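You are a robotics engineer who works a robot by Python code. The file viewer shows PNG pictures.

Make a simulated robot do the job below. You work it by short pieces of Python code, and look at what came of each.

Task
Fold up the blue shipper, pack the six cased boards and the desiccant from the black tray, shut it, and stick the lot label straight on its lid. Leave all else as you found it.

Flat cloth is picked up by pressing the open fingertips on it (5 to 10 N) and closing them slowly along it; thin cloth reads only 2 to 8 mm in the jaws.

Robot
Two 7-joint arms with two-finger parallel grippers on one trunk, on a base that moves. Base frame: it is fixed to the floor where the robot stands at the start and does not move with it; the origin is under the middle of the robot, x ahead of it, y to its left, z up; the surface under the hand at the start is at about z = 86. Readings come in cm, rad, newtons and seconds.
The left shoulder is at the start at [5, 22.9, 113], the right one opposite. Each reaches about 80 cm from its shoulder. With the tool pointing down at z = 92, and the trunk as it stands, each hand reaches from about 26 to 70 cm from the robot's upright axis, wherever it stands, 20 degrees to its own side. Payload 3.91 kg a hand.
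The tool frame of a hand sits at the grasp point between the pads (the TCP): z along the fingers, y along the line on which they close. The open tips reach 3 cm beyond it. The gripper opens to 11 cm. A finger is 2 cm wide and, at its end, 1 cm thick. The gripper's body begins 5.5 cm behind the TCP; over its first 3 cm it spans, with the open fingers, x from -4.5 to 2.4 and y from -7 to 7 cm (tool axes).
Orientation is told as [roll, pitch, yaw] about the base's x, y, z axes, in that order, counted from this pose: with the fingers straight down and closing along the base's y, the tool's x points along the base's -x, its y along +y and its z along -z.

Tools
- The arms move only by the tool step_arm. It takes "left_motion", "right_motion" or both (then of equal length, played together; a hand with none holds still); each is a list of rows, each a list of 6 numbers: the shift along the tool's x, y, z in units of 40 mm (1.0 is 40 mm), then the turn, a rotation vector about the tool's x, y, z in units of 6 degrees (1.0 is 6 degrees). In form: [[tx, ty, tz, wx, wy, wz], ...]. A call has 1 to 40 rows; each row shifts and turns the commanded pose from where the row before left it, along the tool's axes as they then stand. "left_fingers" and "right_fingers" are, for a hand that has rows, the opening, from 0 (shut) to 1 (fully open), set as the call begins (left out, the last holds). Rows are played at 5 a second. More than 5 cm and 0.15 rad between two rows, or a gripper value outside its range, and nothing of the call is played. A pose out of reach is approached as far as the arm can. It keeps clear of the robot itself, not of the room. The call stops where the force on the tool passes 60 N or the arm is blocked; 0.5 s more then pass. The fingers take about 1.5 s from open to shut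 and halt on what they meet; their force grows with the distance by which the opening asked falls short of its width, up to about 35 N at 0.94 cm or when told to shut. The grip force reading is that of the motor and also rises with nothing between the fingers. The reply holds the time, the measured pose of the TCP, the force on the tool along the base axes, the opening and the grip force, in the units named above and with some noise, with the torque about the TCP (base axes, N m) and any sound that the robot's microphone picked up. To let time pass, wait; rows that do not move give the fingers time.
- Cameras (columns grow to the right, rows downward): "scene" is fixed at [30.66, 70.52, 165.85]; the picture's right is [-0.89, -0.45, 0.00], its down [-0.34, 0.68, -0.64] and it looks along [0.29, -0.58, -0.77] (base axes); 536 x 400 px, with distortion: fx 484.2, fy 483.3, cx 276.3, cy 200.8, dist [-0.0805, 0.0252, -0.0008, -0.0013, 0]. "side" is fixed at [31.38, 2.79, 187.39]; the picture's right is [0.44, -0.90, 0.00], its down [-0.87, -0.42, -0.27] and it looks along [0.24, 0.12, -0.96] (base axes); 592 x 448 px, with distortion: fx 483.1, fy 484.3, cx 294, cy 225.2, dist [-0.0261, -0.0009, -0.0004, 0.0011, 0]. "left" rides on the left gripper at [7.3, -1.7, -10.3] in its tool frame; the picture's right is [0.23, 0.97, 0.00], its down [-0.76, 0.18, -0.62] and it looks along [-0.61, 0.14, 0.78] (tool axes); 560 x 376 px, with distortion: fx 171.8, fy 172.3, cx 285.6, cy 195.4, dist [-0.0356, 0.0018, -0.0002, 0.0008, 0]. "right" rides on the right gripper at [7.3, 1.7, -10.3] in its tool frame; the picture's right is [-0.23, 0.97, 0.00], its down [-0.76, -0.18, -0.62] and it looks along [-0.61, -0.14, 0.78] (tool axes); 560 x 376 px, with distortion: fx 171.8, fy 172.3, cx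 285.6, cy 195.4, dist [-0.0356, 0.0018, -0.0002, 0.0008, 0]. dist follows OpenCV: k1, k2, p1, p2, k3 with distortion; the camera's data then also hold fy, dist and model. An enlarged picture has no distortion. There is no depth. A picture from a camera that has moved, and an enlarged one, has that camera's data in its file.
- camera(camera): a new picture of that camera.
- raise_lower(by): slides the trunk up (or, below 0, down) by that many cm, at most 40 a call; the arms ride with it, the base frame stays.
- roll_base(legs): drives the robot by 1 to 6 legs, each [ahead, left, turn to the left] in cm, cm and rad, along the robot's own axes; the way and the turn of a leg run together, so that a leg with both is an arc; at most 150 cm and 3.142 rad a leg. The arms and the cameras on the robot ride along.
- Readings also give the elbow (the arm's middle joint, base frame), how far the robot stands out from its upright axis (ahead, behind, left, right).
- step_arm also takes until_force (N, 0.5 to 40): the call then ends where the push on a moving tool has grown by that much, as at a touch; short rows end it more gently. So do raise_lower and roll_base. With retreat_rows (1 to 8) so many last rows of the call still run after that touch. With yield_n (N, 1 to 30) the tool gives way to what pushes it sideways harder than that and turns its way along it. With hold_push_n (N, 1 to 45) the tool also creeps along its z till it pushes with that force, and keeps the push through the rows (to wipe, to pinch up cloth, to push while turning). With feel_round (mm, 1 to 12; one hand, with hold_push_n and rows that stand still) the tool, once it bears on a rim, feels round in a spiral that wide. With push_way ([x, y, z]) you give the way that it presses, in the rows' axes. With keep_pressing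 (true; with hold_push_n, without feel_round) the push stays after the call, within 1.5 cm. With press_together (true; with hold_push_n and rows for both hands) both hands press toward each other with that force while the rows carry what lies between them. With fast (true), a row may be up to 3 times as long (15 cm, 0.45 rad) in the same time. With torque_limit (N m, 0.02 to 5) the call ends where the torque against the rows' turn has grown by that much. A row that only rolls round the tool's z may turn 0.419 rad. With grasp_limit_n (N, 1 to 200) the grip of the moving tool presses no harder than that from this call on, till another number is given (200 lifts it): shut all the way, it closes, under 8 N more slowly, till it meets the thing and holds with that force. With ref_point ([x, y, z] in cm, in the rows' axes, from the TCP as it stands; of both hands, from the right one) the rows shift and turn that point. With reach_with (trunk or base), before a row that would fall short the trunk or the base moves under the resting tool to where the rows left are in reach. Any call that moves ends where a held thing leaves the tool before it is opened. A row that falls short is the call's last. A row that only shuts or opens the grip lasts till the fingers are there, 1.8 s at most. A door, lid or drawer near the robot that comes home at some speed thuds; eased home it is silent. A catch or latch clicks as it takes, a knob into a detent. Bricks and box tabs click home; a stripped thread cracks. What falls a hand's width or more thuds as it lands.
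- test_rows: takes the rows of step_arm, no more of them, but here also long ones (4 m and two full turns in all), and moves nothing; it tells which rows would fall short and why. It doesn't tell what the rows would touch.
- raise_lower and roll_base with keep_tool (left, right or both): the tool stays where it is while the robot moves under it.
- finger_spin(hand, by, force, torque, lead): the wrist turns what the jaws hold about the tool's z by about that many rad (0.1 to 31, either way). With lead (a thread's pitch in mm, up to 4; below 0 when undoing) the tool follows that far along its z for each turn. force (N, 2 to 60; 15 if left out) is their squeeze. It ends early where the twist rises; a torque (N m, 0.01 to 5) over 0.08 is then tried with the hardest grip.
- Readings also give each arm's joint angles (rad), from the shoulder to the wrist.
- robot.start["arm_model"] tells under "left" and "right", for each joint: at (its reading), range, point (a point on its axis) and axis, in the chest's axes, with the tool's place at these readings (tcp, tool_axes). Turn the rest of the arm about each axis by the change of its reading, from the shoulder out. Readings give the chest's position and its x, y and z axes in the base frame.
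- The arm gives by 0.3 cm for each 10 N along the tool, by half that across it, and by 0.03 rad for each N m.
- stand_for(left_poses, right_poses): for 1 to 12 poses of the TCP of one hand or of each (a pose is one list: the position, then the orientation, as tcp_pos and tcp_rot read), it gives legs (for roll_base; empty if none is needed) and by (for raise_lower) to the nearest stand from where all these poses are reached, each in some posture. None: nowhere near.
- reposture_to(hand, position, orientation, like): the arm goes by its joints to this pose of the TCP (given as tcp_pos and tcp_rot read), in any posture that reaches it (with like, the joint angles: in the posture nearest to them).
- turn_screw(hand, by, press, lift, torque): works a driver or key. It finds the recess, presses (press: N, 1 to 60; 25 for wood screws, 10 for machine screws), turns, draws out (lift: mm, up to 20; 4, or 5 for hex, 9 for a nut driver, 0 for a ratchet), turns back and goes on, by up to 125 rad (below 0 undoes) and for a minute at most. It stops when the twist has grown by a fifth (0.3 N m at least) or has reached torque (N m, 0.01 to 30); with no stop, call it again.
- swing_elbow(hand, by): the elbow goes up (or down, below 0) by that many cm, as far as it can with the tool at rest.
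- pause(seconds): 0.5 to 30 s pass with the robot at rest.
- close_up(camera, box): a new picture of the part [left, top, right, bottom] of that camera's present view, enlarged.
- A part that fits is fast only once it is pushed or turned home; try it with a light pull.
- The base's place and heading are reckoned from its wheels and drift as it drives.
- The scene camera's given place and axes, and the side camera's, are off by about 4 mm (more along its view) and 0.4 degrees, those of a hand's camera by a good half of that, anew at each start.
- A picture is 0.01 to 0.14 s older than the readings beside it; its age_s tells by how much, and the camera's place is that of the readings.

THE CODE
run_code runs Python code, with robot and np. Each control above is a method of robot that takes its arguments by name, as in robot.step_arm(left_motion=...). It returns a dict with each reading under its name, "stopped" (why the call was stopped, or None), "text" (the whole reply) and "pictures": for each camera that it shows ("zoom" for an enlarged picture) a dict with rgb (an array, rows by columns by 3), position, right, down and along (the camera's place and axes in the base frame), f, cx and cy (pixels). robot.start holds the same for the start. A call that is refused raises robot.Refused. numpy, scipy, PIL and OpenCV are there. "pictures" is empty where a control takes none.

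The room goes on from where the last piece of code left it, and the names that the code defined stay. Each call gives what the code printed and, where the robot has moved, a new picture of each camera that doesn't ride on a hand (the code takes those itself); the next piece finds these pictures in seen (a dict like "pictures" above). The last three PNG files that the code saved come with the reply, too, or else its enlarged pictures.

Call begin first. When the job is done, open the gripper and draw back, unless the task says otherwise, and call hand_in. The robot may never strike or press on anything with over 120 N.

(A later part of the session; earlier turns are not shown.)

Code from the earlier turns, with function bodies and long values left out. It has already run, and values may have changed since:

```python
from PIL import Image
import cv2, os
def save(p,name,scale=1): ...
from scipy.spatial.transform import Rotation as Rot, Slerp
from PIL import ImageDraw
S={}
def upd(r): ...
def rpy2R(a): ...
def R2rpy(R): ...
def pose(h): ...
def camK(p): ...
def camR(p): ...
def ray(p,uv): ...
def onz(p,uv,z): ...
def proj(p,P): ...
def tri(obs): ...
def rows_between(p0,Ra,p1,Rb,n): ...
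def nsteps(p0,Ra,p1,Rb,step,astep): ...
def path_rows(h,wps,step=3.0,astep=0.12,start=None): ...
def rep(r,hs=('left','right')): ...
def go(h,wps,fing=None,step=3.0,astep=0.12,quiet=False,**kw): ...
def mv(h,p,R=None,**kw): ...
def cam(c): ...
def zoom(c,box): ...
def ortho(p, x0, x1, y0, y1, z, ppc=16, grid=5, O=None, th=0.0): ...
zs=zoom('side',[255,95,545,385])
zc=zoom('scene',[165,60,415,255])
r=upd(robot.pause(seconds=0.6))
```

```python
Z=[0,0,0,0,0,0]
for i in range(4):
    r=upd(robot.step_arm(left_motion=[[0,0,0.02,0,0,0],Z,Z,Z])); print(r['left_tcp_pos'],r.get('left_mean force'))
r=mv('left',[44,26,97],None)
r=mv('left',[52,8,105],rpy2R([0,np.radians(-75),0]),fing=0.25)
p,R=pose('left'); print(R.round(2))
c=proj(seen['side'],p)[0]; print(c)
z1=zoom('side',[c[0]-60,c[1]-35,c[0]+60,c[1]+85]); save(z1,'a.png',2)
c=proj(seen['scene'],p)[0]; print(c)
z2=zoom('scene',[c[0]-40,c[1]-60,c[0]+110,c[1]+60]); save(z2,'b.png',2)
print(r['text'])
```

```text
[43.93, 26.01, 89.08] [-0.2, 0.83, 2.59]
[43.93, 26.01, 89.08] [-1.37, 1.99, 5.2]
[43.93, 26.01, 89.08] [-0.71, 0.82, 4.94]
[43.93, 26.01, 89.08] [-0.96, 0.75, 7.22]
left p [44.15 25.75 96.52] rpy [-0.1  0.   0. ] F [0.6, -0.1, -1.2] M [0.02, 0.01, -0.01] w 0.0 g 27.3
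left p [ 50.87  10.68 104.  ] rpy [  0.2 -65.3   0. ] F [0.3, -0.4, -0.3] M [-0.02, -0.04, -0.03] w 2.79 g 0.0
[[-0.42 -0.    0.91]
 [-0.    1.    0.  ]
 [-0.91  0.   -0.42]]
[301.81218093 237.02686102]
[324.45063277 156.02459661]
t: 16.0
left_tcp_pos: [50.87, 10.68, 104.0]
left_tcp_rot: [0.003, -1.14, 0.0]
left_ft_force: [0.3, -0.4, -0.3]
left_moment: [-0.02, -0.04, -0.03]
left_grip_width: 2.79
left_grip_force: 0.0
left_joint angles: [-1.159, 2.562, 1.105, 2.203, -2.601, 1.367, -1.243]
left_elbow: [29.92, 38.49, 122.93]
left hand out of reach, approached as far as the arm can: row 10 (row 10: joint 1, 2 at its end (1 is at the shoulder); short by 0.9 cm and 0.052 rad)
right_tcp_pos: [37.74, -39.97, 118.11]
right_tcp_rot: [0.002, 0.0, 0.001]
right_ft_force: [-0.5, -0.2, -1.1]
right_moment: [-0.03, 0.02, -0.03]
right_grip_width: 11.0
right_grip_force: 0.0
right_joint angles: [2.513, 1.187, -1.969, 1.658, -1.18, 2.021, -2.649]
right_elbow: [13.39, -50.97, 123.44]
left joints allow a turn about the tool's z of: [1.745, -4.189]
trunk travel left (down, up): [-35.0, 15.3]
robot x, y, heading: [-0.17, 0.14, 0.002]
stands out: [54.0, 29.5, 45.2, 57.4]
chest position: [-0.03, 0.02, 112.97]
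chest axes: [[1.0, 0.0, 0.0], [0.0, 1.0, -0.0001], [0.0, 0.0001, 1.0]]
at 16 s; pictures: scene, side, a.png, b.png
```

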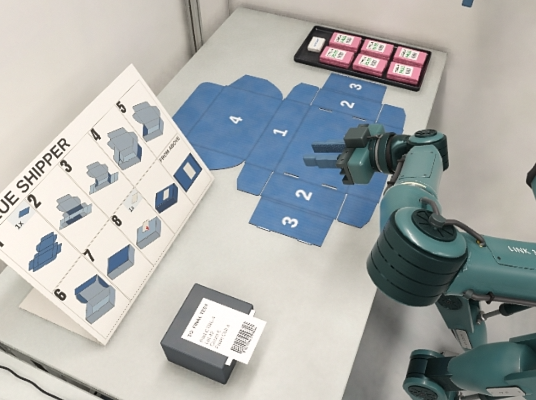

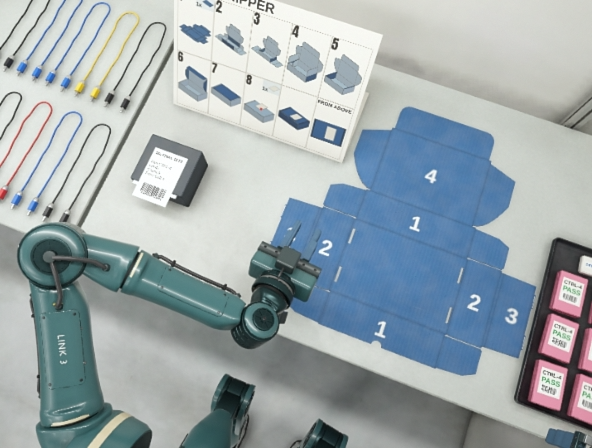

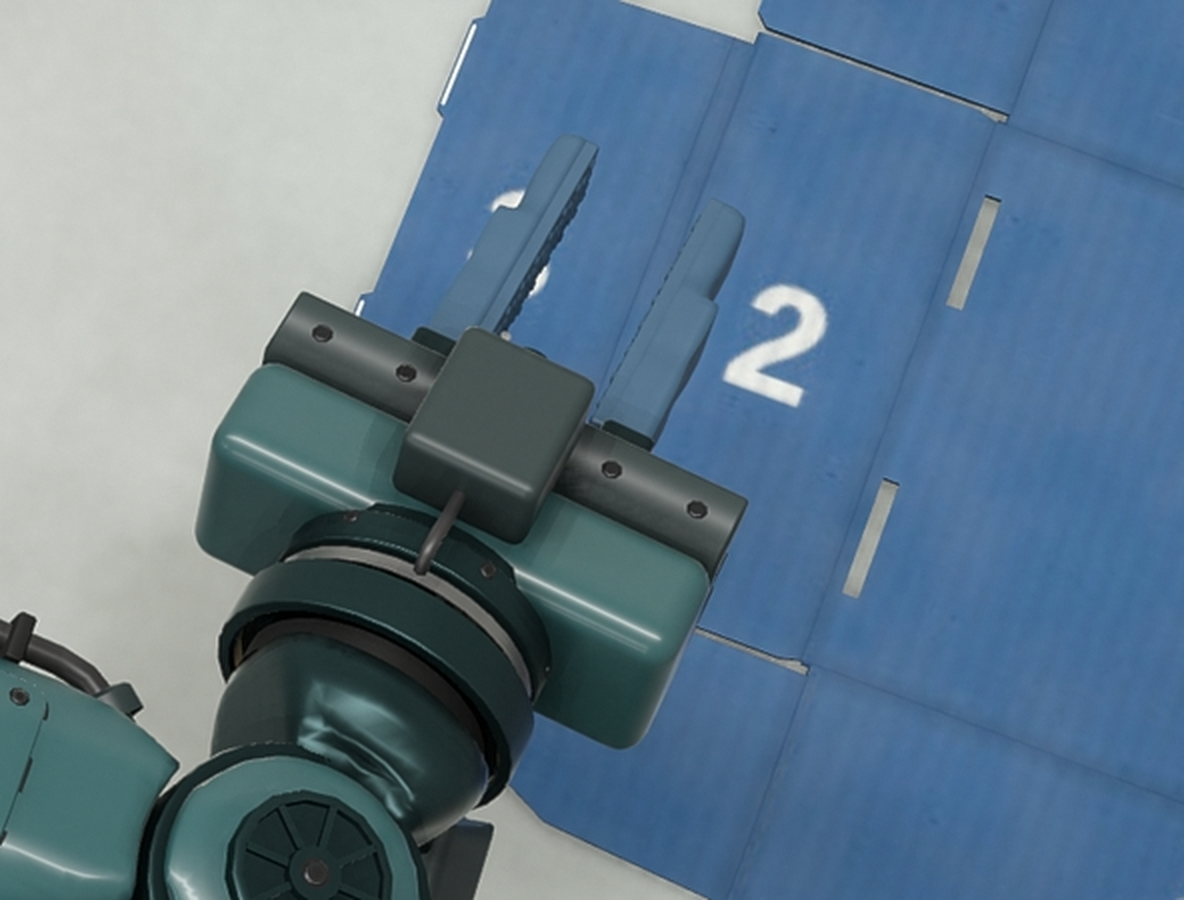

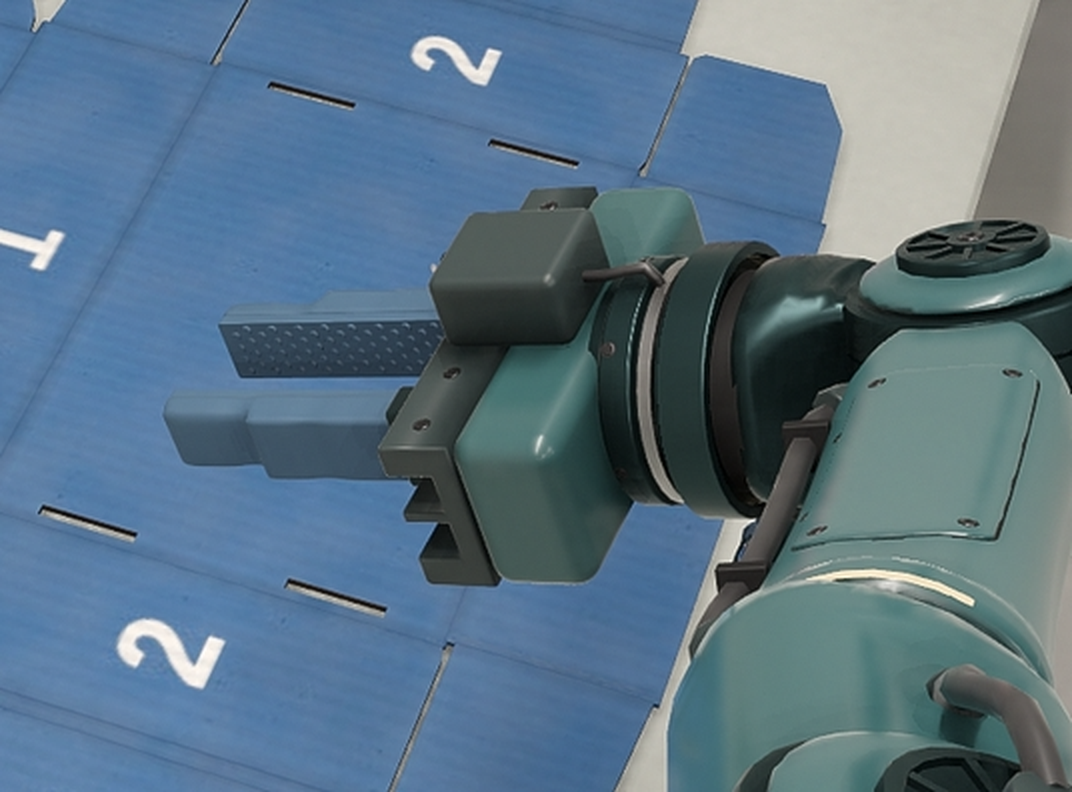

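```python
p,R=pose('left'); w=S['left_grip_width']
T=lambda x,y,z: p+R@np.array([x,y,z])
print(proj(z1,[T(-1,w/2,3),T(-1,-w/2,3)])*2,'seen (598,148),(712,199)')
print(proj(z2,[T(-1,-w/2,3),T(1,-w/2,3)])*2,'seen (219,326),(240,376)')
r=go('left',[([54,10,103],rpy2R([0,-0.2,0.087])),([60,3,98],rpy2R([0,-0.2,0.087])),([60,3,98],None,3)],fing=1.0)
hl=cam('left')
c=proj(hl,[55,0,86.2])[0]
hl2=zoom('left',[c[0]-140,c[1]-94,c[0]+140,c[1]+94])
save(hl,'a.png',2); save(ortho(hl2,40,68,-14,20,86.25,ppc=30,grid=2),'b.png')
```

```text
[[601.6045726  127.10994336]
 [706.9011866  175.63952077]] seen (598,148),(712,199)
[[220.86698554 341.63829554]
 [243.87058437 396.5703251 ]] seen (219,326),(240,376)
left p [ 52.06  10.58 103.62] rpy [ -1.2 -44.1   2.5] F [0.0, -0.7, 0.8] M [-0.02, 0.01, -0.02] w 10.96 g 0.0
Traceback (most recent call last):
  File "code9", line 9, in <module>
    hl2=zoom('left',[c[0]-140,c[1]-94,c[0]+140,c[1]+94])
  File "code4", line 35, in zoom
    def zoom(c,box): return robot.close_up(camera=c,box=[int(b) for b in box])['pictures']['zoom']
                            ~~~~~~~~~~~~~~^^^^^^^^^^^^^^^^^^^^^^^^^^^^^^^^^^^^
Refused: -92 is not a number from 0 to 376
at 17 s; pictures: scene, side
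```

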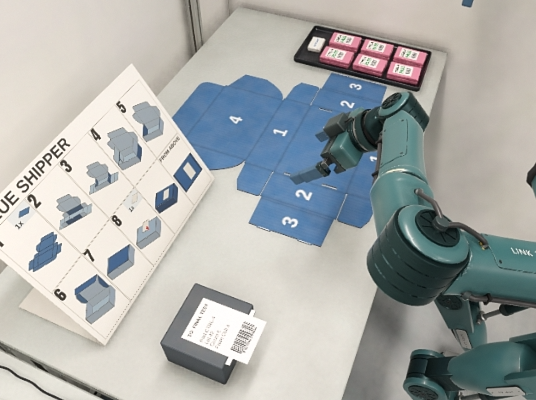

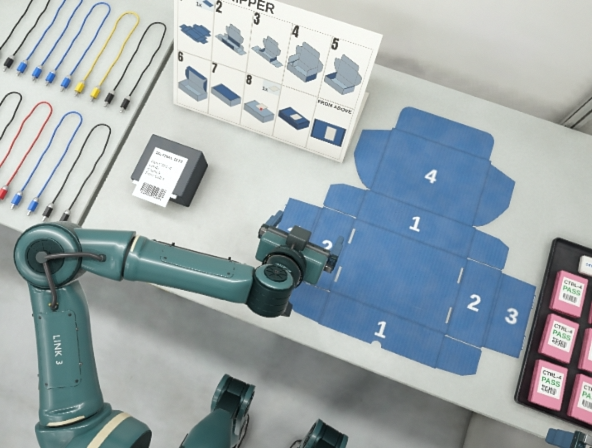

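```python
print(S['text'])
AM=robot.start['arm_model']
def fk(h,q,chest=None,full=False):
    m=AM[h]; Rm=np.eye(3); t=np.zeros(3); pts=[]; axs=[]
    for i in range(7):
        a=np.array(m['axis'][i]); a=a/np.linalg.norm(a); c=np.array(m['point'][i])
        pts.append(Rm@c+t); axs.append(Rm@a)
        th=q[i]-m['at'][i]
        Kx=np.array([[0,-a[2],a[1]],[a[2],0,-a[0]],[-a[1],a[0],0]]); Ri=np.eye(3)+np.sin(th)*Kx+(1-np.cos(th))*Kx@Kx
        t=t+Rm@(c-Ri@c); Rm=Rm@Ri
    cp,cR=chest if chest is not None else (np.array(S['chest position']),np.array(S['chest axes']).T)
    P=cR@(Rm@np.array(m['tcp'])+t)+cp; Ro=cR@Rm@np.array(m['tool_axes']).T
    if full: return P,Ro,np.array([cR@x+cp for x in pts]),np.array([cR@x for x in axs])
    return P,Ro
for h in('left','right'):
    P,Ro=fk(h,S[h+'_joint angles']); print(P.round(2),np.degrees(R2rpy(Ro)).round(1),S[h+'_tcp_pos'])
def ik(h,P,Rt,q0,chest=None,it=80,center=0.05):
    rg=np.array(AM[h]['range']); q=np.array(q0,float); mid=rg.mean(1); half=(rg[:,1]-rg[:,0])/2
    for k in range(it):
        p,R,pts,axs=fk(h,q,chest,True)
        e=np.r_[(np.array(P)-p)/30,Rot.from_matrix(Rt@R.T).as_rotvec()]
        J=np.vstack([np.cross(axs,p-pts).T/30,axs.T])
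        Ji=J.T@np.linalg.inv(J@J.T+1e-3*np.eye(6))
        dq=Ji@e
        if k<it-10: dq+=(np.eye(7)-np.linalg.pinv(J)@J)@(-center*4*((q-mid)/half)**5)
        n=np.abs(dq).max()
        if n>0.4: dq*=0.4/n
        q=np.clip(q+dq,rg[:,0],rg[:,1])
    p,R,pts,axs=fk(h,q,chest,True)
    err=np.linalg.norm(np.array(P)-p)+30*np.linalg.norm(Rot.from_matrix(Rt@R.T).as_rotvec())
    return q,err,float(np.min(np.minimum(q-rg[:,0],rg[:,1]-q))),pts[3]
def iks(h,P,Rt,n=14,chest=None,show=True):
    rg=np.array(AM[h]['range']); rs=np.random.RandomState(0); out=[]
    for i in range(n):
        q,e,m,el=ik(h,P,Rt,rg[:,0]+(0.15+0.7*rs.rand(7))*(rg[:,1]-rg[:,0]),chest)
        if e<0.3 and not any(np.abs(q-o[0]).max()<0.4 for o in out): out.append((q,m,el))
    out.sort(key=lambda o:-o[1])
    if show:
        for q,m,el in out: print(h,q.round(2),'margin %.2f'%m,'elbow',el.round(0))
    return out
iks('left',[50,5,92],rpy2R([0,0,0]));iks('right',[50,-20,92],rpy2R([0,0,0]));
```

```text
t: 17.3
left_tcp_pos: [52.06, 10.58, 103.62]
left_tcp_rot: [-0.021, -0.77, 0.044]
left_ft_force: [0.0, -0.7, 0.8]
left_moment: [-0.02, 0.01, -0.02]
left_grip_width: 10.96
left_grip_force: 0.0
left_joint angles: [-1.166, 2.559, 1.244, 1.997, -2.093, 1.257, -1.555]
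left_elbow: [30.05, 38.56, 123.26]
left hand out of reach, approached as far as the arm can: row 4 (row 4: joint 1, 2 at its end (1 is at the shoulder); short by 0.5 cm and 0.105 rad)
right_tcp_pos: [37.75, -39.99, 118.1]
right_tcp_rot: [0.002, 0.0, 0.001]
right_ft_force: [-0.3, 0.6, 0.5]
right_moment: [0.01, 0.0, -0.01]
right_grip_width: 11.0
right_grip_force: 0.1
right_joint angles: [2.512, 1.19, -1.97, 1.663, -1.182, 2.018, -2.648]
right_elbow: [13.26, -51.28, 123.47]
left joints allow a turn about the tool's z of: [1.396, -4.538]
trunk travel left (down, up): [-35.0, 15.3]
robot x, y, heading: [-0.17, 0.14, 0.002]
stands out: [55.1, 29.5, 44.9, 57.4]
chest position: [-0.08, 0.07, 113.09]
chest axes: [[1.0, 0.0, 0.0], [0.0, 1.0, 0.0], [0.0, 0.0, 1.0]]
[ 52.07  10.58 103.45] [ -1.2 -44.1   2.6] [52.06, 10.58, 103.62]
[ 37.76 -39.92 117.99] [ 0.  -0.  -0.1] [37.75, -39.99, 118.1]
left [ 1.63  0.32 -1.73  1.44 -1.49  1.44 -2.03] margin 0.56 elbow [ 35.  31. 115.]
left [ 1.59  0.32 -1.67  1.44  1.6  -1.49  1.11] margin 0.52 elbow [ 35.  31. 113.]
left [ 1.25  0.27 -1.17  1.44  1.21 -1.82  1.06] margin 0.18 elbow [ 34.  29. 104.]
right [ 1.61  0.72 -1.69  1.61 -1.54  1.48 -2.26] margin 0.53 elbow [ 30. -42. 114.]
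right [ 1.58  0.72 -1.65  1.61  1.57 -1.5   0.88] margin 0.51 elbow [ 29. -42. 113.]
at 17 s; pictures: none, as the robot has not moved
```

```python
r=go('left',[([45,22,110],rpy2R([0,-0.5,0])),([36,32,114],rpy2R([0,0,0]))])
o=iks('left',[38,32,114],rpy2R([0,0,0]))
print(S['left_joint angles'])
q=[x[0] for x in o if x[0][0]>1 and x[0][5]>0][0]
r=upd(robot.reposture_to(hand='left',position=[38,32,114],orientation=[0,0,0],like=[float(x) for x in q])); print(r['text'])
```

```text
left p [ 36.19  31.91 114.21] rpy [ 0.2  0.  -0.3] F [0.3, -0.2, -0.8] M [0.0, -0.01, 0.0] w 10.96 g 0.1
left [-0.32  2.18  0.64  1.86  2.2  -1.62  0.6 ] margin 0.38 elbow [ 12.  48. 130.]
left [ 2.24  1.14 -1.73  1.86  1.98 -1.92  0.78] margin 0.09 elbow [ 17.  50. 122.]
left [ 2.23  1.14 -1.71  1.86 -1.16  1.93 -2.36] margin 0.08 elbow [ 17.  50. 122.]
[-0.665, 1.986, 1.173, 1.927, -1.087, 1.862, -2.375]
t: 25.5
left_tcp_pos: [37.98, 32.02, 114.09]
left_tcp_rot: [-0.006, -0.002, 0.0]
left_ft_force: [-0.3, -0.2, -0.6]
left_moment: [-0.01, -0.01, -0.01]
left_grip_width: 10.96
left_grip_force: 0.1
left_joint angles: [2.189, 1.145, -1.66, 1.864, -1.173, 1.939, -2.356]
left_elbow: [17.04, 50.41, 121.28]
right_tcp_pos: [37.75, -39.99, 118.12]
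right_tcp_rot: [0.002, 0.0, 0.0]
right_ft_force: [0.0, -0.3, 0.6]
right_moment: [0.03, 0.04, -0.02]
right_grip_width: 11.0
right_grip_force: 0.0
right_joint angles: [2.513, 1.189, -1.97, 1.662, -1.182, 2.019, -2.648]
right_elbow: [13.39, -51.05, 123.09]
trunk travel left (down, up): [-35.0, 15.3]
robot x, y, heading: [-0.17, 0.14, 0.002]
stands out: [42.8, 29.5, 56.7, 57.4]
chest position: [-0.01, 0.06, 113.04]
chest axes: [[1.0, 0.0, 0.0], [0.0, 1.0, 0.0001], [0.0, -0.0001, 1.0]]
at 26 s; pictures: scene, side
```

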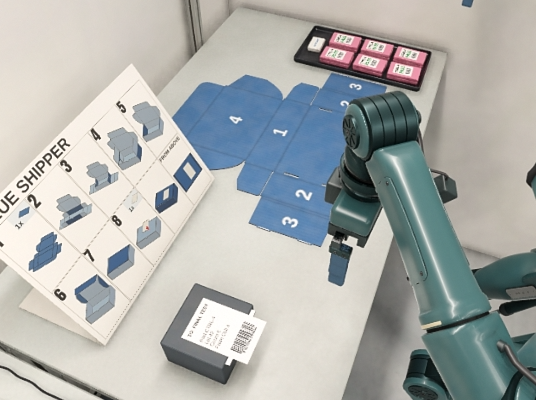

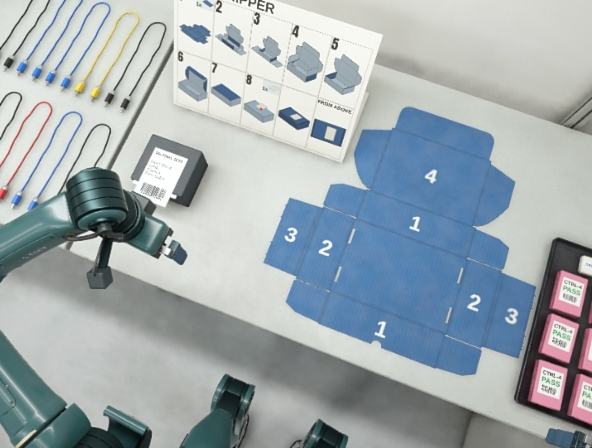

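```python
r=mv('right',[38,-32,114],rpy2R([0,0,0]))
r=upd(robot.roll_base(legs=[[5,-11,0],[0,0,0.085]])); print(r['text'])
```

```text
right p [ 37.96 -31.95 114.16] rpy [-0.2  0.  -0.1] F [-0.3, 0.1, -0.3] M [0.03, 0.06, 0.0] w 11.0 g 0.1
t: 32.0
left_tcp_pos: [42.27, 22.37, 114.08]
left_tcp_rot: [-0.008, -0.002, 0.002]
left_ft_force: [-0.2, -0.3, 0.3]
left_moment: [-0.03, 0.01, -0.01]
left_grip_width: 10.96
left_grip_force: 0.0
left_joint angles: [2.187, 1.145, -1.66, 1.864, -1.171, 1.939, -2.356]
left_elbow: [21.35, 40.26, 121.22]
right_tcp_pos: [42.43, -41.56, 114.06]
right_tcp_rot: [0.001, 0.0, -0.001]
right_ft_force: [0.2, 1.0, -0.3]
right_moment: [0.01, -0.01, 0.03]
right_grip_width: 11.0
right_grip_force: 0.0
right_joint angles: [2.445, 1.11, -1.983, 1.861, -1.105, 1.833, -2.407]
right_elbow: [19.59, -59.7, 124.55]
trunk travel left (down, up): [-35.0, 15.3]
robot x, y, heading: [4.27, -9.6, -0.006]
stands out: [42.8, 29.5, 56.7, 56.7]
chest position: [4.34, -9.69, 112.98]
chest axes: [[1.0, 0.0006, 0.0], [-0.0006, 1.0, 0.0], [0.0, 0.0, 1.0]]
stops so far: 1
stopped in leg 1: the robot was blocked (the scanner: something stands in an arm's way); the commanded pose is now the measured one
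at 32 s; pictures: scene, side
```

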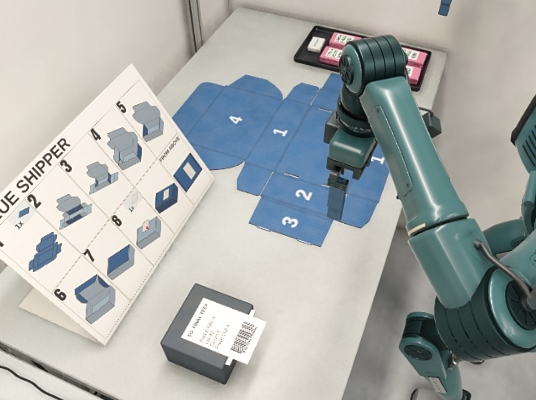

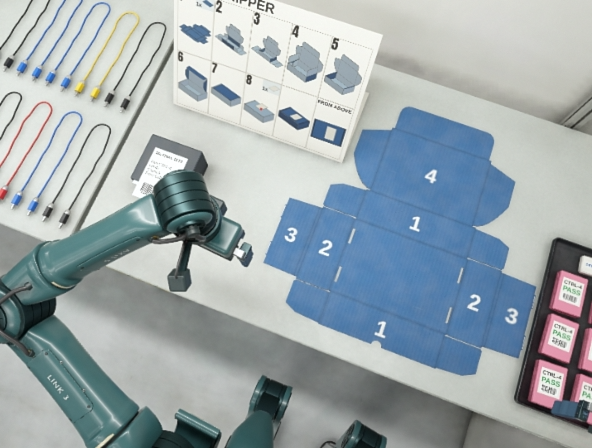

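```python
p=seen['scene']
for uv in [(237,8),(447,52),(345,398)]: print(onz(p,uv,86).round(1))
r=upd(robot.roll_base(legs=[[1.5,4.6,0],[0,0,0.093]])); print(r['text'])
save(cam('right'),'a.png',2)
```

```text
[109.5 -58.   86. ]
[ 41.2 -63.9  86. ]
[32. 43. 86.]
t: 33.9
left_tcp_pos: [40.58, 30.33, 113.94]
left_tcp_rot: [-0.005, -0.002, 0.097]
left_ft_force: [-0.3, -0.2, -0.5]
left_moment: [0.01, -0.02, 0.0]
left_grip_width: 10.96
left_grip_force: 0.1
left_joint angles: [2.187, 1.145, -1.66, 1.864, -1.171, 1.939, -2.356]
left_elbow: [17.99, 46.36, 121.68]
right_tcp_pos: [46.59, -33.37, 113.99]
right_tcp_rot: [0.0, 0.001, 0.095]
right_ft_force: [0.9, 0.0, -0.7]
right_moment: [-0.02, 0.04, -0.01]
right_grip_width: 11.0
right_grip_force: 0.0
right_joint angles: [2.445, 1.11, -1.983, 1.861, -1.105, 1.833, -2.407]
right_elbow: [25.83, -53.23, 124.25]
trunk travel left (down, up): [-35.0, 15.3]
robot x, y, heading: [6.19, -5.19, 0.101]
stands out: [42.9, 29.5, 56.7, 56.7]
chest position: [5.67, -5.25, 113.06]
chest axes: [[0.9956, 0.0942, -0.0001], [-0.0942, 0.9956, -0.0003], [0.0001, 0.0003, 1.0]]
stops so far: 1
at 34 s; pictures: scene, side, a.png
```

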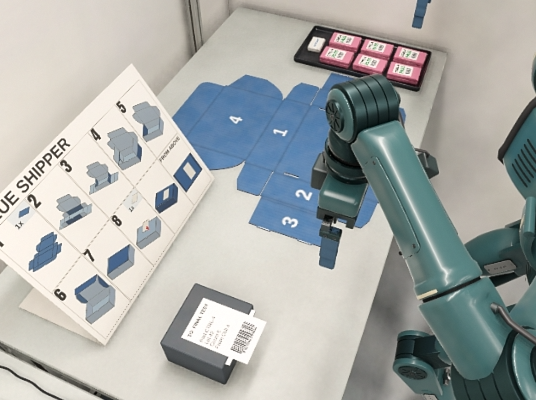

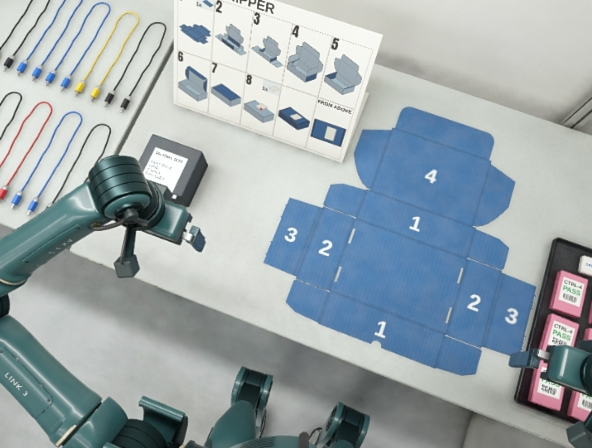

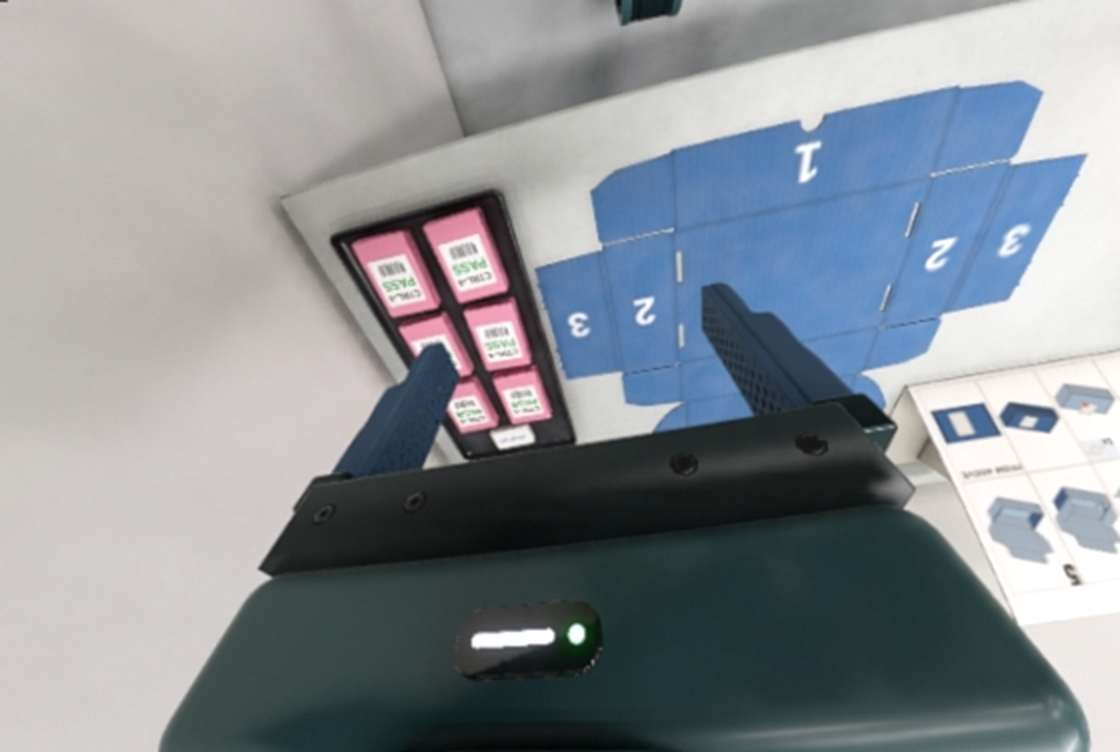

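```python
WO=np.array([6.0,-5.2,86.08]); WTH=np.radians(5.0); WR=Rot.from_euler('z',WTH).as_matrix()
def toW(p): return WR.T@(np.array(p,float)-WO)
def toB(p): return WR@np.array(p,float)+WO
def pose(h): return toW(S[h+'_tcp_pos']), WR.T@rpy2R(S[h+'_tcp_rot'])
def E(r=0,p=0,y=0): return rpy2R(np.radians([r,p,y]))
def Rx(a): return Rot.from_euler('x',a,degrees=True).as_matrix()
def Ry(a): return Rot.from_euler('y',a,degrees=True).as_matrix()
def Rz(a): return Rot.from_euler('z',a,degrees=True).as_matrix()
def tip(h):
    p,R=pose(h); return p+3*R[:,2]
CAL={c:np.zeros(6) for c in('side','scene','left','right')}
def applycal(p,c6):
    q=dict(p); M=np.array([p['right0'],p['down0'],p['along0']])
    q['position']=p['position0']+M.T@c6[:3]; M2=Rot.from_rotvec(c6[3:]).as_matrix()@M
    q['right'],q['down'],q['along']=M2; return q
def wcam(p,name):
    q=dict(p); q['position0']=toW(p['position']); q['name']=name
    M=np.array([WR.T@np.array(p[k],float) for k in('right','down','along')])
    U,_,Vt=np.linalg.svd(M); M=U@Vt
    q['right0'],q['down0'],q['along0']=M
    return applycal(q,CAL[name])
def cam(c): return wcam(robot.camera(camera=c)['pictures'][c],c)
SZ=dict(side=(592,448),scene=(536,400),left=(560,376),right=(560,376))
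def zoom(c,box):
    W_,H_=SZ[c]; b=[int(np.clip(box[0],0,W_-10)),int(np.clip(box[1],0,H_-10)),int(np.clip(box[2],10,W_)),int(np.clip(box[3],10,H_))]
    return wcam(robot.close_up(camera=c,box=b)['pictures']['zoom'],c)
FIX={c:robot.start['pictures'][c] for c in('side','scene')}
def zat(c,P,rad):
    p=wcam(FIX[c],c) if c in FIX else cam(c)
    u=proj(p,P)[0]; d=np.linalg.norm(np.array(P)-p['position']); s=rad*p['f']/d; W_,H_=SZ[c]
    return zoom(c,[u[0]-s*W_/H_,u[1]-s,u[0]+s*W_/H_,u[1]+s])
CMD={}
def sync(*hs):
    for h in hs or('left','right'): CMD[h]=pose(h)
sync()
def rep(r,hs=('left','right')):
    for h in hs:
        p,R=pose(h); F=r.get(h+'_mean force',r[h+'_ft_force'])
        print(h,'tip',np.round(tip(h),2),'rpy',np.round(np.degrees(R2rpy(R)),1),'F',np.round(WR.T@np.array(F),1),'M',np.round(WR.T@np.array(r[h+'_moment']),2),'w',r[h+'_grip_width'],'g',r[h+'_grip_force'],'elb',toW(r[h+'_elbow']).round(0))
    for l in r['text'].split('\n'):
        if any(k in l for k in('stopped','reach','sound','click','heard','thud','microphone','fell','left the')): print('  !!',l)
def plan(h,wps,step,astep,tp):
    # wps: (point, R[, n]); point is the tip point (tool coords tp)
    p,R=CMD[h]; poses=[]; tp=np.array(tp,float)
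    for w in wps:
        R1=R if w[1] is None else np.array(w[1]); t0=p+R@tp; t1=t0 if w[0] is None else np.array(w[0],float)
        n=w[2] if len(w)>2 else max(nsteps(t0,R,t1,R1,step,astep),nsteps(p,R,t1-R1@tp,R1,step,astep))
        rv=Rot.from_matrix(R.T@R1).as_rotvec()
        for i in range(1,n+1):
            Ri=R@Rot.from_rotvec(rv*i/n).as_matrix(); poses.append((t0+(t1-t0)*i/n-Ri@tp,Ri))
        p,R=poses[-1]
    return poses
def torows(start,poses):
    rows=[];p,R=start
    for p1,R1 in poses:
        rows.append([float(x) for x in list(R.T@(p1-p)/4)+list(Rot.from_matrix(R.T@R1).as_rotvec()/np.radians(6))]); p,R=p1,R1
    return rows
def play(P,fing={},quiet=False,**kw):
    n=max(len(v) for v in P.values())
    for h in P: P[h]=P[h]+[P[h][-1]]*(n-len(P[h]))
    for s in range(0,n,40):
        a={h+'_motion':torows(CMD[h],P[h][s:s+40]) for h in P}
        for h in P:
            if fing.get(h) is not None: a[h+'_fingers']=float(fing[h])
        r=upd(robot.step_arm(**a,**kw))
        bad=r.get('stopped') or 'out of reach' in r['text']
        for h in P:
            if bad or 'hold_push_n' in kw or 'yield_n' in kw: sync(h)
            else: CMD[h]=P[h][s:s+40][-1]
        if bad: break
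    if not quiet or bad: rep(r,tuple(P))
    r['bad']=bool(bad)
    return r
def go(h,wps,fing=None,step=3.0,astep=0.12,tp=(0,0,3),settle=2,**kw):
    ps=plan(h,wps,step,astep,tp); ps+=[ps[-1]]*settle
    return play({h:ps},{h:fing},**kw)
def mv(h,p,R=None,**kw): return go(h,[(p,R)],**kw)
def go2(wl,wr,fl=None,fr=None,step=3.0,astep=0.12,tp=(0,0,3),settle=2,**kw):
    a=plan('left',wl,step,astep,tp); b=plan('right',wr,step,astep,tp)
    return play({'left':a+[a[-1]]*settle,'right':b+[b[-1]]*settle},{'left':fl,'right':fr},**kw)
def test(h,wps,tp=(0,0,3),step=4.5,astep=0.14):
    r=robot.test_rows(**{h+'_motion':torows(CMD[h],plan(h,wps,step,astep,tp))[:40]}); print(r['text'][:700])
def ikW(h,t,R,q0=None,tp=(0,0,3)):
    q,e,m,el=ik(h,toB(np.array(t)-R@np.array(tp,float)),WR@R,S[h+'_joint angles'] if q0 is None else q0)
    print(h,np.round(t,1),'q',q.round(2),'err %.2f margin %.2f'%(e,m),'elbow',toW(el).round(0)); return q
zs0=zoom('side',[255,95,545,385])
views=[]
r=go2([([40,35,22],E())],[([50,-14,14],E())],0.0,0.0)
views.append(zoom('right',[110,0,450,228]))
r=mv('right',[56,-2,14],E(0,0,60)); views.append(zoom('right',[110,0,450,228]))
r=mv('right',[42,-30,22],E())
r=mv('left',[52,6,14],E()); views.append(zoom('left',[110,0,450,228]))
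r=mv('left',[54,-4,14],E(0,0,-60)); views.append(zoom('left',[110,0,450,228]))
r=mv('left',[36,35,22],E())
zs0=zoom('side',[255,95,545,385]); zc0=zoom('scene',[165,60,415,255])
os_=[ortho(v,30,70,-38,22,0.2,ppc=10) for v in views]
save(np.vstack([np.hstack(os_[:2]),np.hstack(os_[2:])]),'a.png')
save(np.hstack([ortho(v,30,70,-38,22,0.2,ppc=10) for v in(zs0,zc0)]),'b.png')
```

```text
left tip [40.1  35.02 22.04] rpy [0.1 0.1 0. ] F [-0.2  0.   0.3] M [-0.05  0.01  0.01] w 0.0 g 27.6 elb [17. 51. 34.]
right tip [ 49.97 -14.1   14.  ] rpy [ 0.  -0.2  0. ] F [ 0.7  0.3 -0.1] M [ 0.01  0.01 -0.01] w 0.0 g 27.2 elb [ 30. -36.  39.]
right tip [54.67 -4.88 14.02] rpy [ 0.1 -0.1 45.9] F [-1.2  0.2  0.4] M [0.   0.01 0.01] w 0.0 g 27.4 elb [ 36. -27.  29.]
  !! right hand out of reach, approached as far as the arm can: row 8 (row 8: joint 7 at its end (1 is at the shoulder); short by 1.4 cm and 0.105 rad)
right tip [ 42.23 -30.03  21.93] rpy [-0.2  0.  -0.2] F [-0.4 -0.3  0.3] M [-0.02 -0.02  0.  ] w 0.0 g 27.5 elb [ 21. -49.  34.]
left tip [51.56  6.01 13.94] rpy [0.2 0.1 0. ] F [ 0.5 -0.1 -0.1] M [-0.02 -0.01 -0.03] w 0.0 g 27.0 elb [34. 30. 35.]
left tip [53.43 -2.13 14.08] rpy [  0.    0.1 -48.6] F [ 0.2 -0.  -0.1] M [ 0.02 -0.01 -0.02] w 0.0 g 27.6 elb [35. 21. 31.]
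  !! left hand out of reach, approached as far as the arm can: row 8 (row 8: joint 7 at its end (1 is at the shoulder); short by 0.9 cm and 0.087 rad)
left tip [36.09 35.   21.66] rpy [-0.2  0.1 -0.2] F [-0.1  0.5 -0.1] M [ 0.02 -0.    0.02] w 0.0 g 27.4 elb [15. 52. 31.]
at 49 s; pictures: scene, side, a.png, b.png
```

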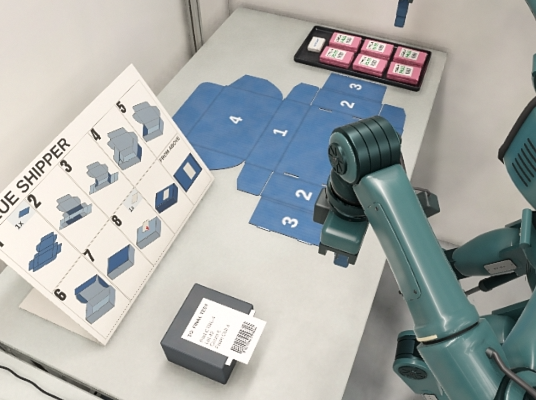

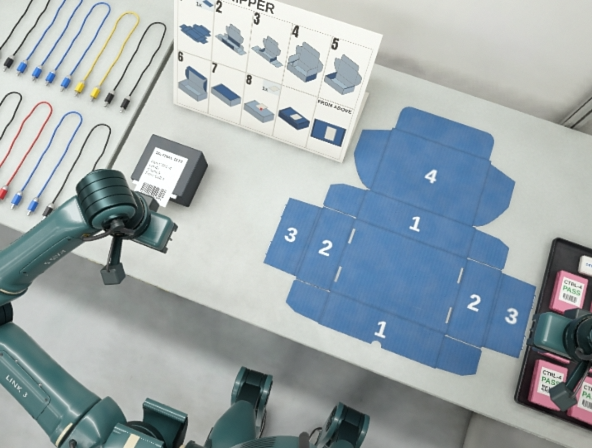

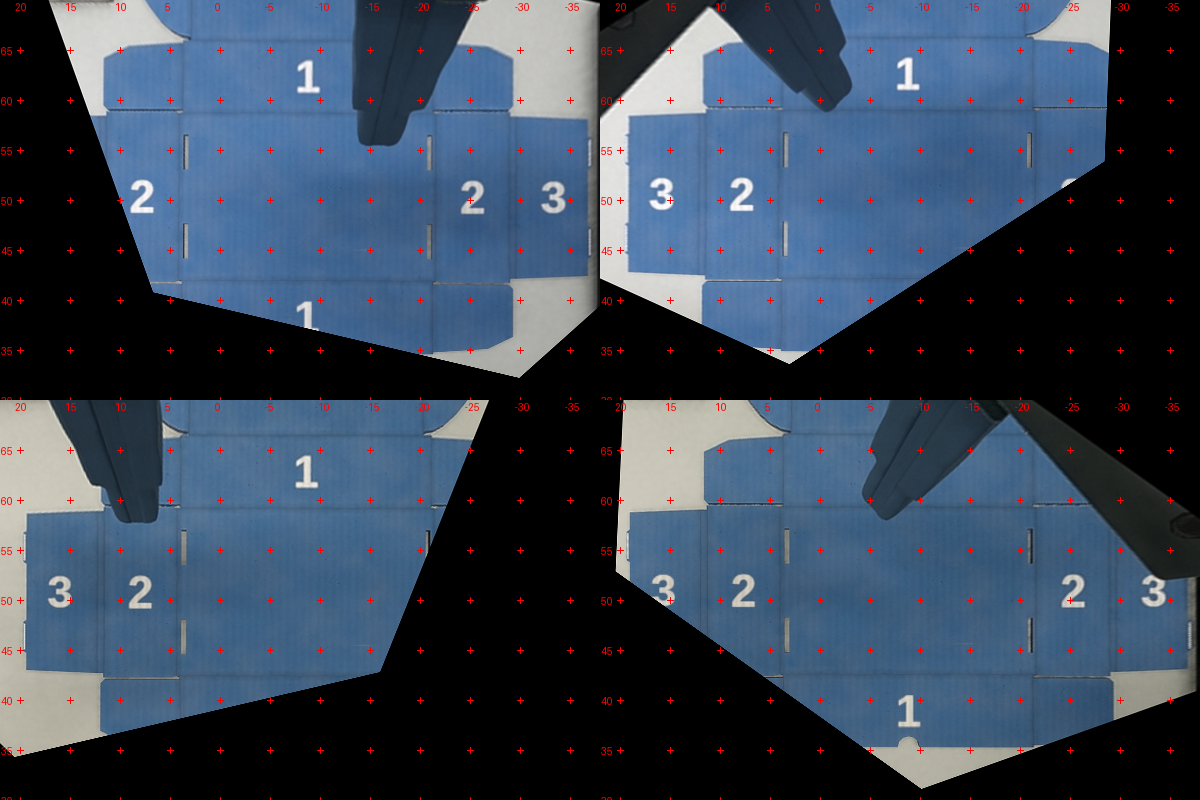

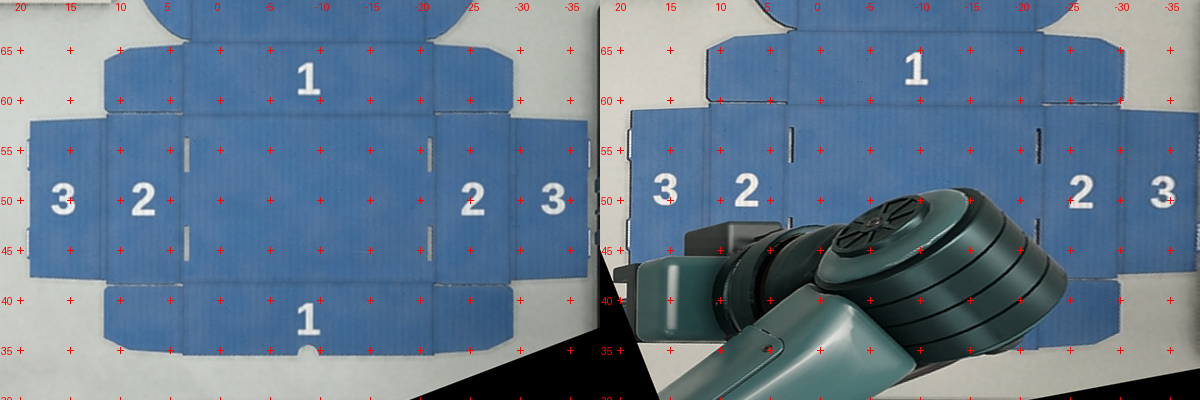

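```python
from scipy.optimize import least_squares
ppc=20; X0,X1,Y0,Y1=30,70,-40,24
def og(v): 
    g=cv2.cvtColor(ortho(v,X0,X1,Y0,Y1,0.2,ppc=ppc,grid=0),cv2.COLOR_RGB2BGR)[:,:,2].astype(np.float32)
    return cv2.GaussianBlur(g,(0,0),1.5)
ref=og(zs0)
feats=[(50,15.7),(50,7.7),(50,-25.2),(50,-33.2),(62,-8.8),(38,-8.8),(54.6,3.4),(45.7,3.4),(54.6,-20.9),(45.7,-20.9),(58.7,11.4),(41.6,11.4),(58.7,-29.2),(41.6,-29.2)]
obs=[]
allv=views+[zs0,zc0]
for vi,v in enumerate(allv):
    g=og(v)
    for fi,(x,y) in enumerate(feats):
        r_,c_=int((X1-x)*ppc),int((Y1-y)*ppc); h_=50; s=30
        t=ref[r_-h_:r_+h_,c_-h_:c_+h_]; a=g[r_-h_-s:r_+h_+s,c_-h_-s:c_+h_+s]
        m=cv2.matchTemplate(a,t,cv2.TM_CCOEFF_NORMED); _,mx,_,loc=cv2.minMaxLoc(m)
        if mx>0.85:
            P=[x-(loc[1]-s)/ppc,y-(loc[0]-s)/ppc,0.2]; obs.append((vi,fi,proj(v,P)[0]))
print(len(obs),[sum(o[0]==i for o in obs) for i in range(6)])
names=['side','scene','left','right']
sig=np.array([[.4,.4,.6,.007,.007,.007]]*2+[[.2,.2,.3,.004,.004,.004]]*2)
def res(x):
    C=x[:24].reshape(4,6); Pf=x[24:].reshape(-1,2); out=list((C/sig).ravel())
    vs=[applycal(v,C[names.index(v['name'])]) for v in allv]
    for vi,fi,uv in obs: out+=list((onz(vs[vi],uv,0.2)[:2]-Pf[fi])/0.08)
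    return np.array(out)
sol=least_squares(res,np.r_[np.zeros(24),np.array(feats).ravel()])
C=sol.x[:24].reshape(4,6); print(C.round(4)); print('rms',np.sqrt(np.mean(sol.fun[24:]**2))*0.08)
print((sol.x[24:].reshape(-1,2)-np.array(feats)).round(2))
for n,c in zip(names,C): CAL[n]=c
zs0=applycal(zs0,CAL['side'])
save(ortho(zs0,28,92,-42,22,0.2,ppc=18,grid=2),'a.png')
```

```text
55 [10, 8, 7, 8, 14, 8]
[[ 3.020e-02 -1.125e-01 -6.670e-02 -3.200e-03  4.000e-04 -4.000e-03]
 [ 5.960e-02 -1.355e-01  7.010e-01  6.000e-03 -3.000e-03  5.100e-03]
 [-1.382e-01 -2.473e-01 -3.069e-01 -1.100e-03  9.000e-04 -4.000e-03]
 [ 1.215e-01  4.900e-03  2.900e-03  7.000e-04  4.000e-04 -1.000e-04]]
rms 0.05794735627077469
[[0.43 0.2 ]
 [0.39 0.17]
 [0.25 0.12]
 [0.19 0.11]
 [0.34 0.08]
 [0.33 0.16]
 [0.38 0.11]
 [0.39 0.14]
 [0.31 0.16]
 [0.2  0.18]
 [0.42 0.17]
 [0.4  0.22]
 [0.22 0.1 ]
 [0.25 0.19]]
at 49 s; pictures: a.png
```

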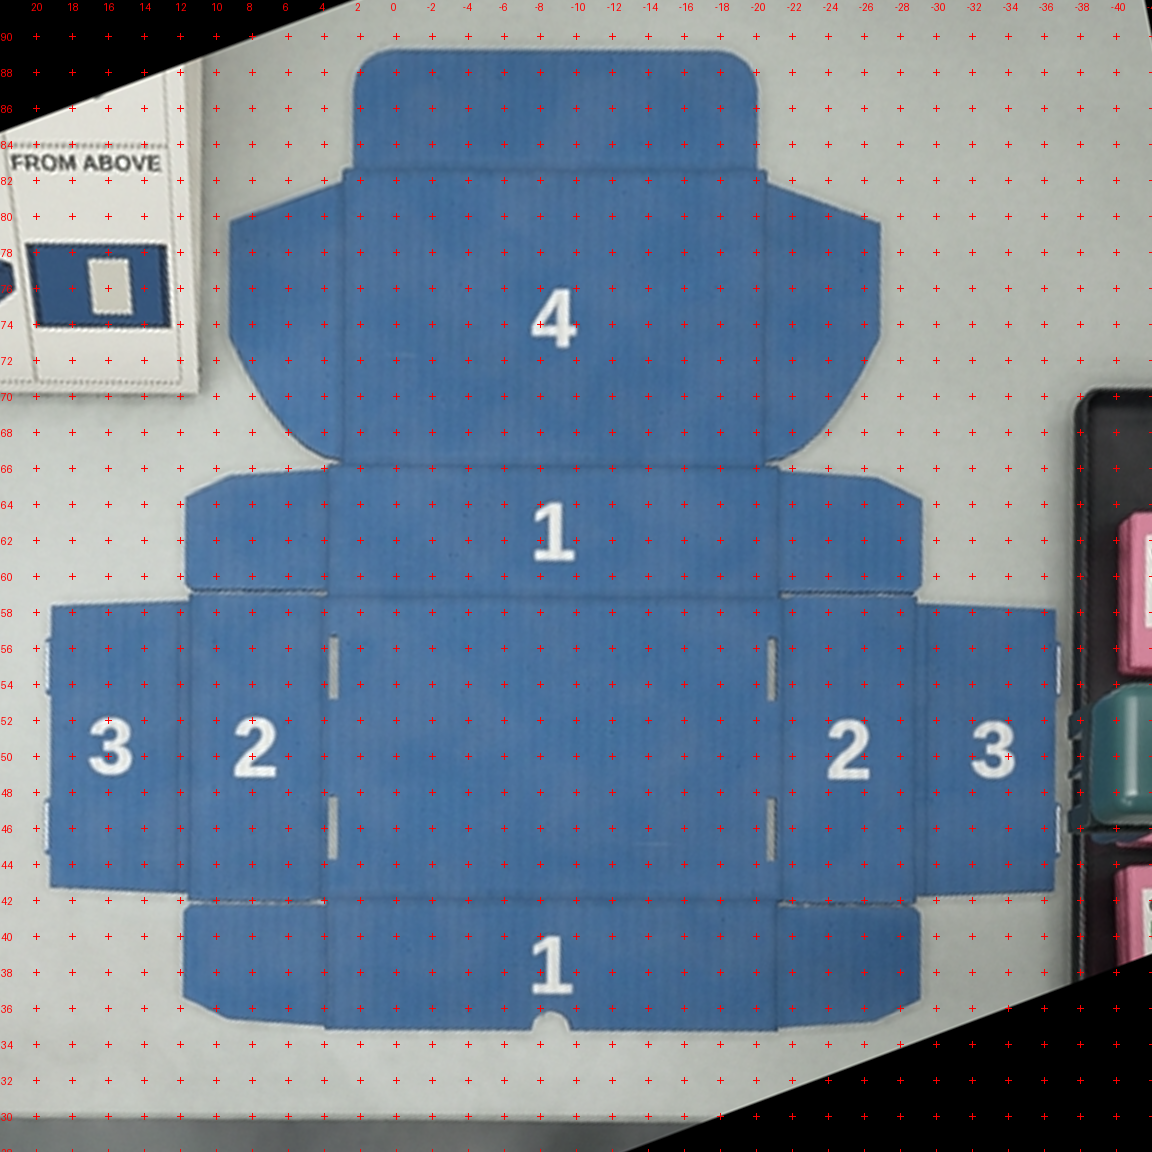

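```python
def force(h,n=3):
    r=upd(robot.step_arm(**{h+'_motion':[Z]*n})); return WR.T@np.array(r[h+'_mean force'])
def nudge(h,d,n=1,settle=3,**kw):
    p,R=CMD[h]; return go(h,[(p+3*R[:,2]+np.array(d,float),None,n)],settle=settle,quiet=True,**kw)
def Fof(r,h): return WR.T@np.array(r.get(h+'_mean force',r[h+'_ft_force']))
def touch(h,d,f=2.5,step=0.2,quiet=False):
    p,R=CMD[h]; r=go(h,[(p+3*R[:,2]+np.array(d,float),None)],step=step,settle=0,until_force=f,quiet=True) if True else None
    return r
sync()
r=go2([([33,0,8],E()),([33,0,1.0],E())],[([54,-14.5,10],E()),([54,-14.5,1.2],E())],0.0,1.0)
r=touch('right',[0,0,-1.5],3)
r=nudge('right',[0,0,-0.55],3); rep(r,('right',))
r=touch('left',[0,0,-1.5],2)
```

```text
left tip [33.3   0.25  1.01] rpy [ 0.3 -0.2 -0.1] F [ 0.5 -0.2 -0.3] M [0.01 0.01 0.05] w 0.0 g 27.4 elb [35. 30. 27.]
right tip [ 53.67 -14.36   1.3 ] rpy [ 0.1 -0.1 -0.1] F [0.1 0.4 0.1] M [ 0.01  0.02 -0.01] w 10.97 g 0.1 elb [ 33. -36.  27.]
right tip [ 53.91 -14.31   0.3 ] rpy [ 0.1 -0.1 -0.1] F [ 0.3 -0.5  0.3] M [-0.01 -0.01  0.02] w 10.97 g 0.5 elb [ 33. -36.  26.]
  !! stopped in row 8 (right hand): the force on the tool changed by as much as was asked; the commanded pose now lies on the row's line, as far along as the tool got
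right tip [ 53.87 -14.32   0.28] rpy [ 0.  -0.2 -0.1] F [-1.1 -1.3 10.9] M [-0.09  0.07  0.05] w 10.97 g 0.0 elb [ 33. -36.  26.]
left tip [3.328e+01 2.000e-01 1.000e-02] rpy [ 0.3 -0.2 -0.1] F [-0.8  0.4 -0.1] M [-0.01  0.    0.03] w 0.0 g 26.9 elb [35. 30. 26.]
  !! stopped in row 8 (left hand): the force on the tool changed by as much as was asked; the commanded pose now lies on the row's line, as far along as the tool got
at 59 s; pictures: scene, side
```

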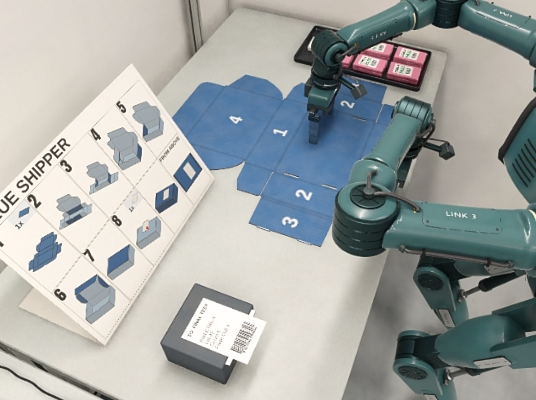

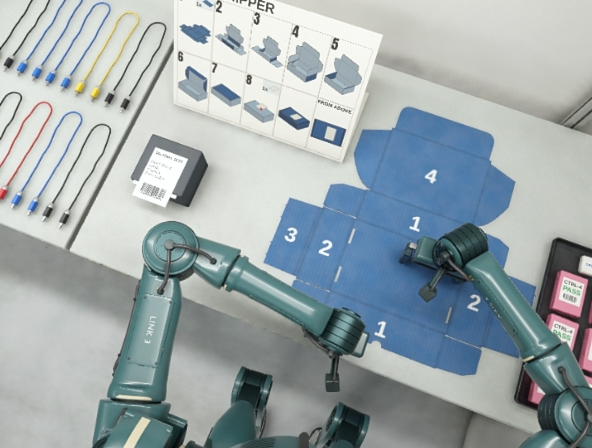

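```python
np.set_printoptions(suppress=True)
r=nudge('right',[0,0,-0.3],2); rep(r,('right',))
r=touch('left',[1.2,0,0.0],2.5,step=0.1)
for i in range(2):
    r=nudge('left',[0.15,0,0]); rep(r,('left',))
save(zat('left',tip('left'),4),'a.png')
```

```text
right tip [ 53.95 -14.31   0.29] rpy [ 0.  -0.2 -0.1] F [-0.1  0.3  6. ] M [-0.12  0.08  0.01] w 10.97 g 0.3 elb [ 33. -36.  26.]
left tip [33.51  0.26 -0.16] rpy [ 0.2 -0.2 -0.1] F [0.2 0.8 2.6] M [-0.04  0.03  0.  ] w 0.0 g 27.6 elb [35. 30. 26.]
  !! stopped in row 6 (left hand): the force on the tool changed by as much as was asked; the commanded pose now lies on the row's line, as far along as the tool got
left tip [33.54  0.25 -0.16] rpy [ 0.3 -0.1 -0.1] F [-2.2  1.5  2.8] M [ 0.03  0.09 -0.05] w 0.0 g 27.6 elb [35. 30. 26.]
left tip [33.75  0.36 -0.14] rpy [ 0.2  0.1 -0.4] F [-2.8  0.1  2.9] M [-0.02  0.08 -0.01] w 0.0 g 27.3 elb [35. 30. 26.]
at 63 s; pictures: scene, side, a.png
```

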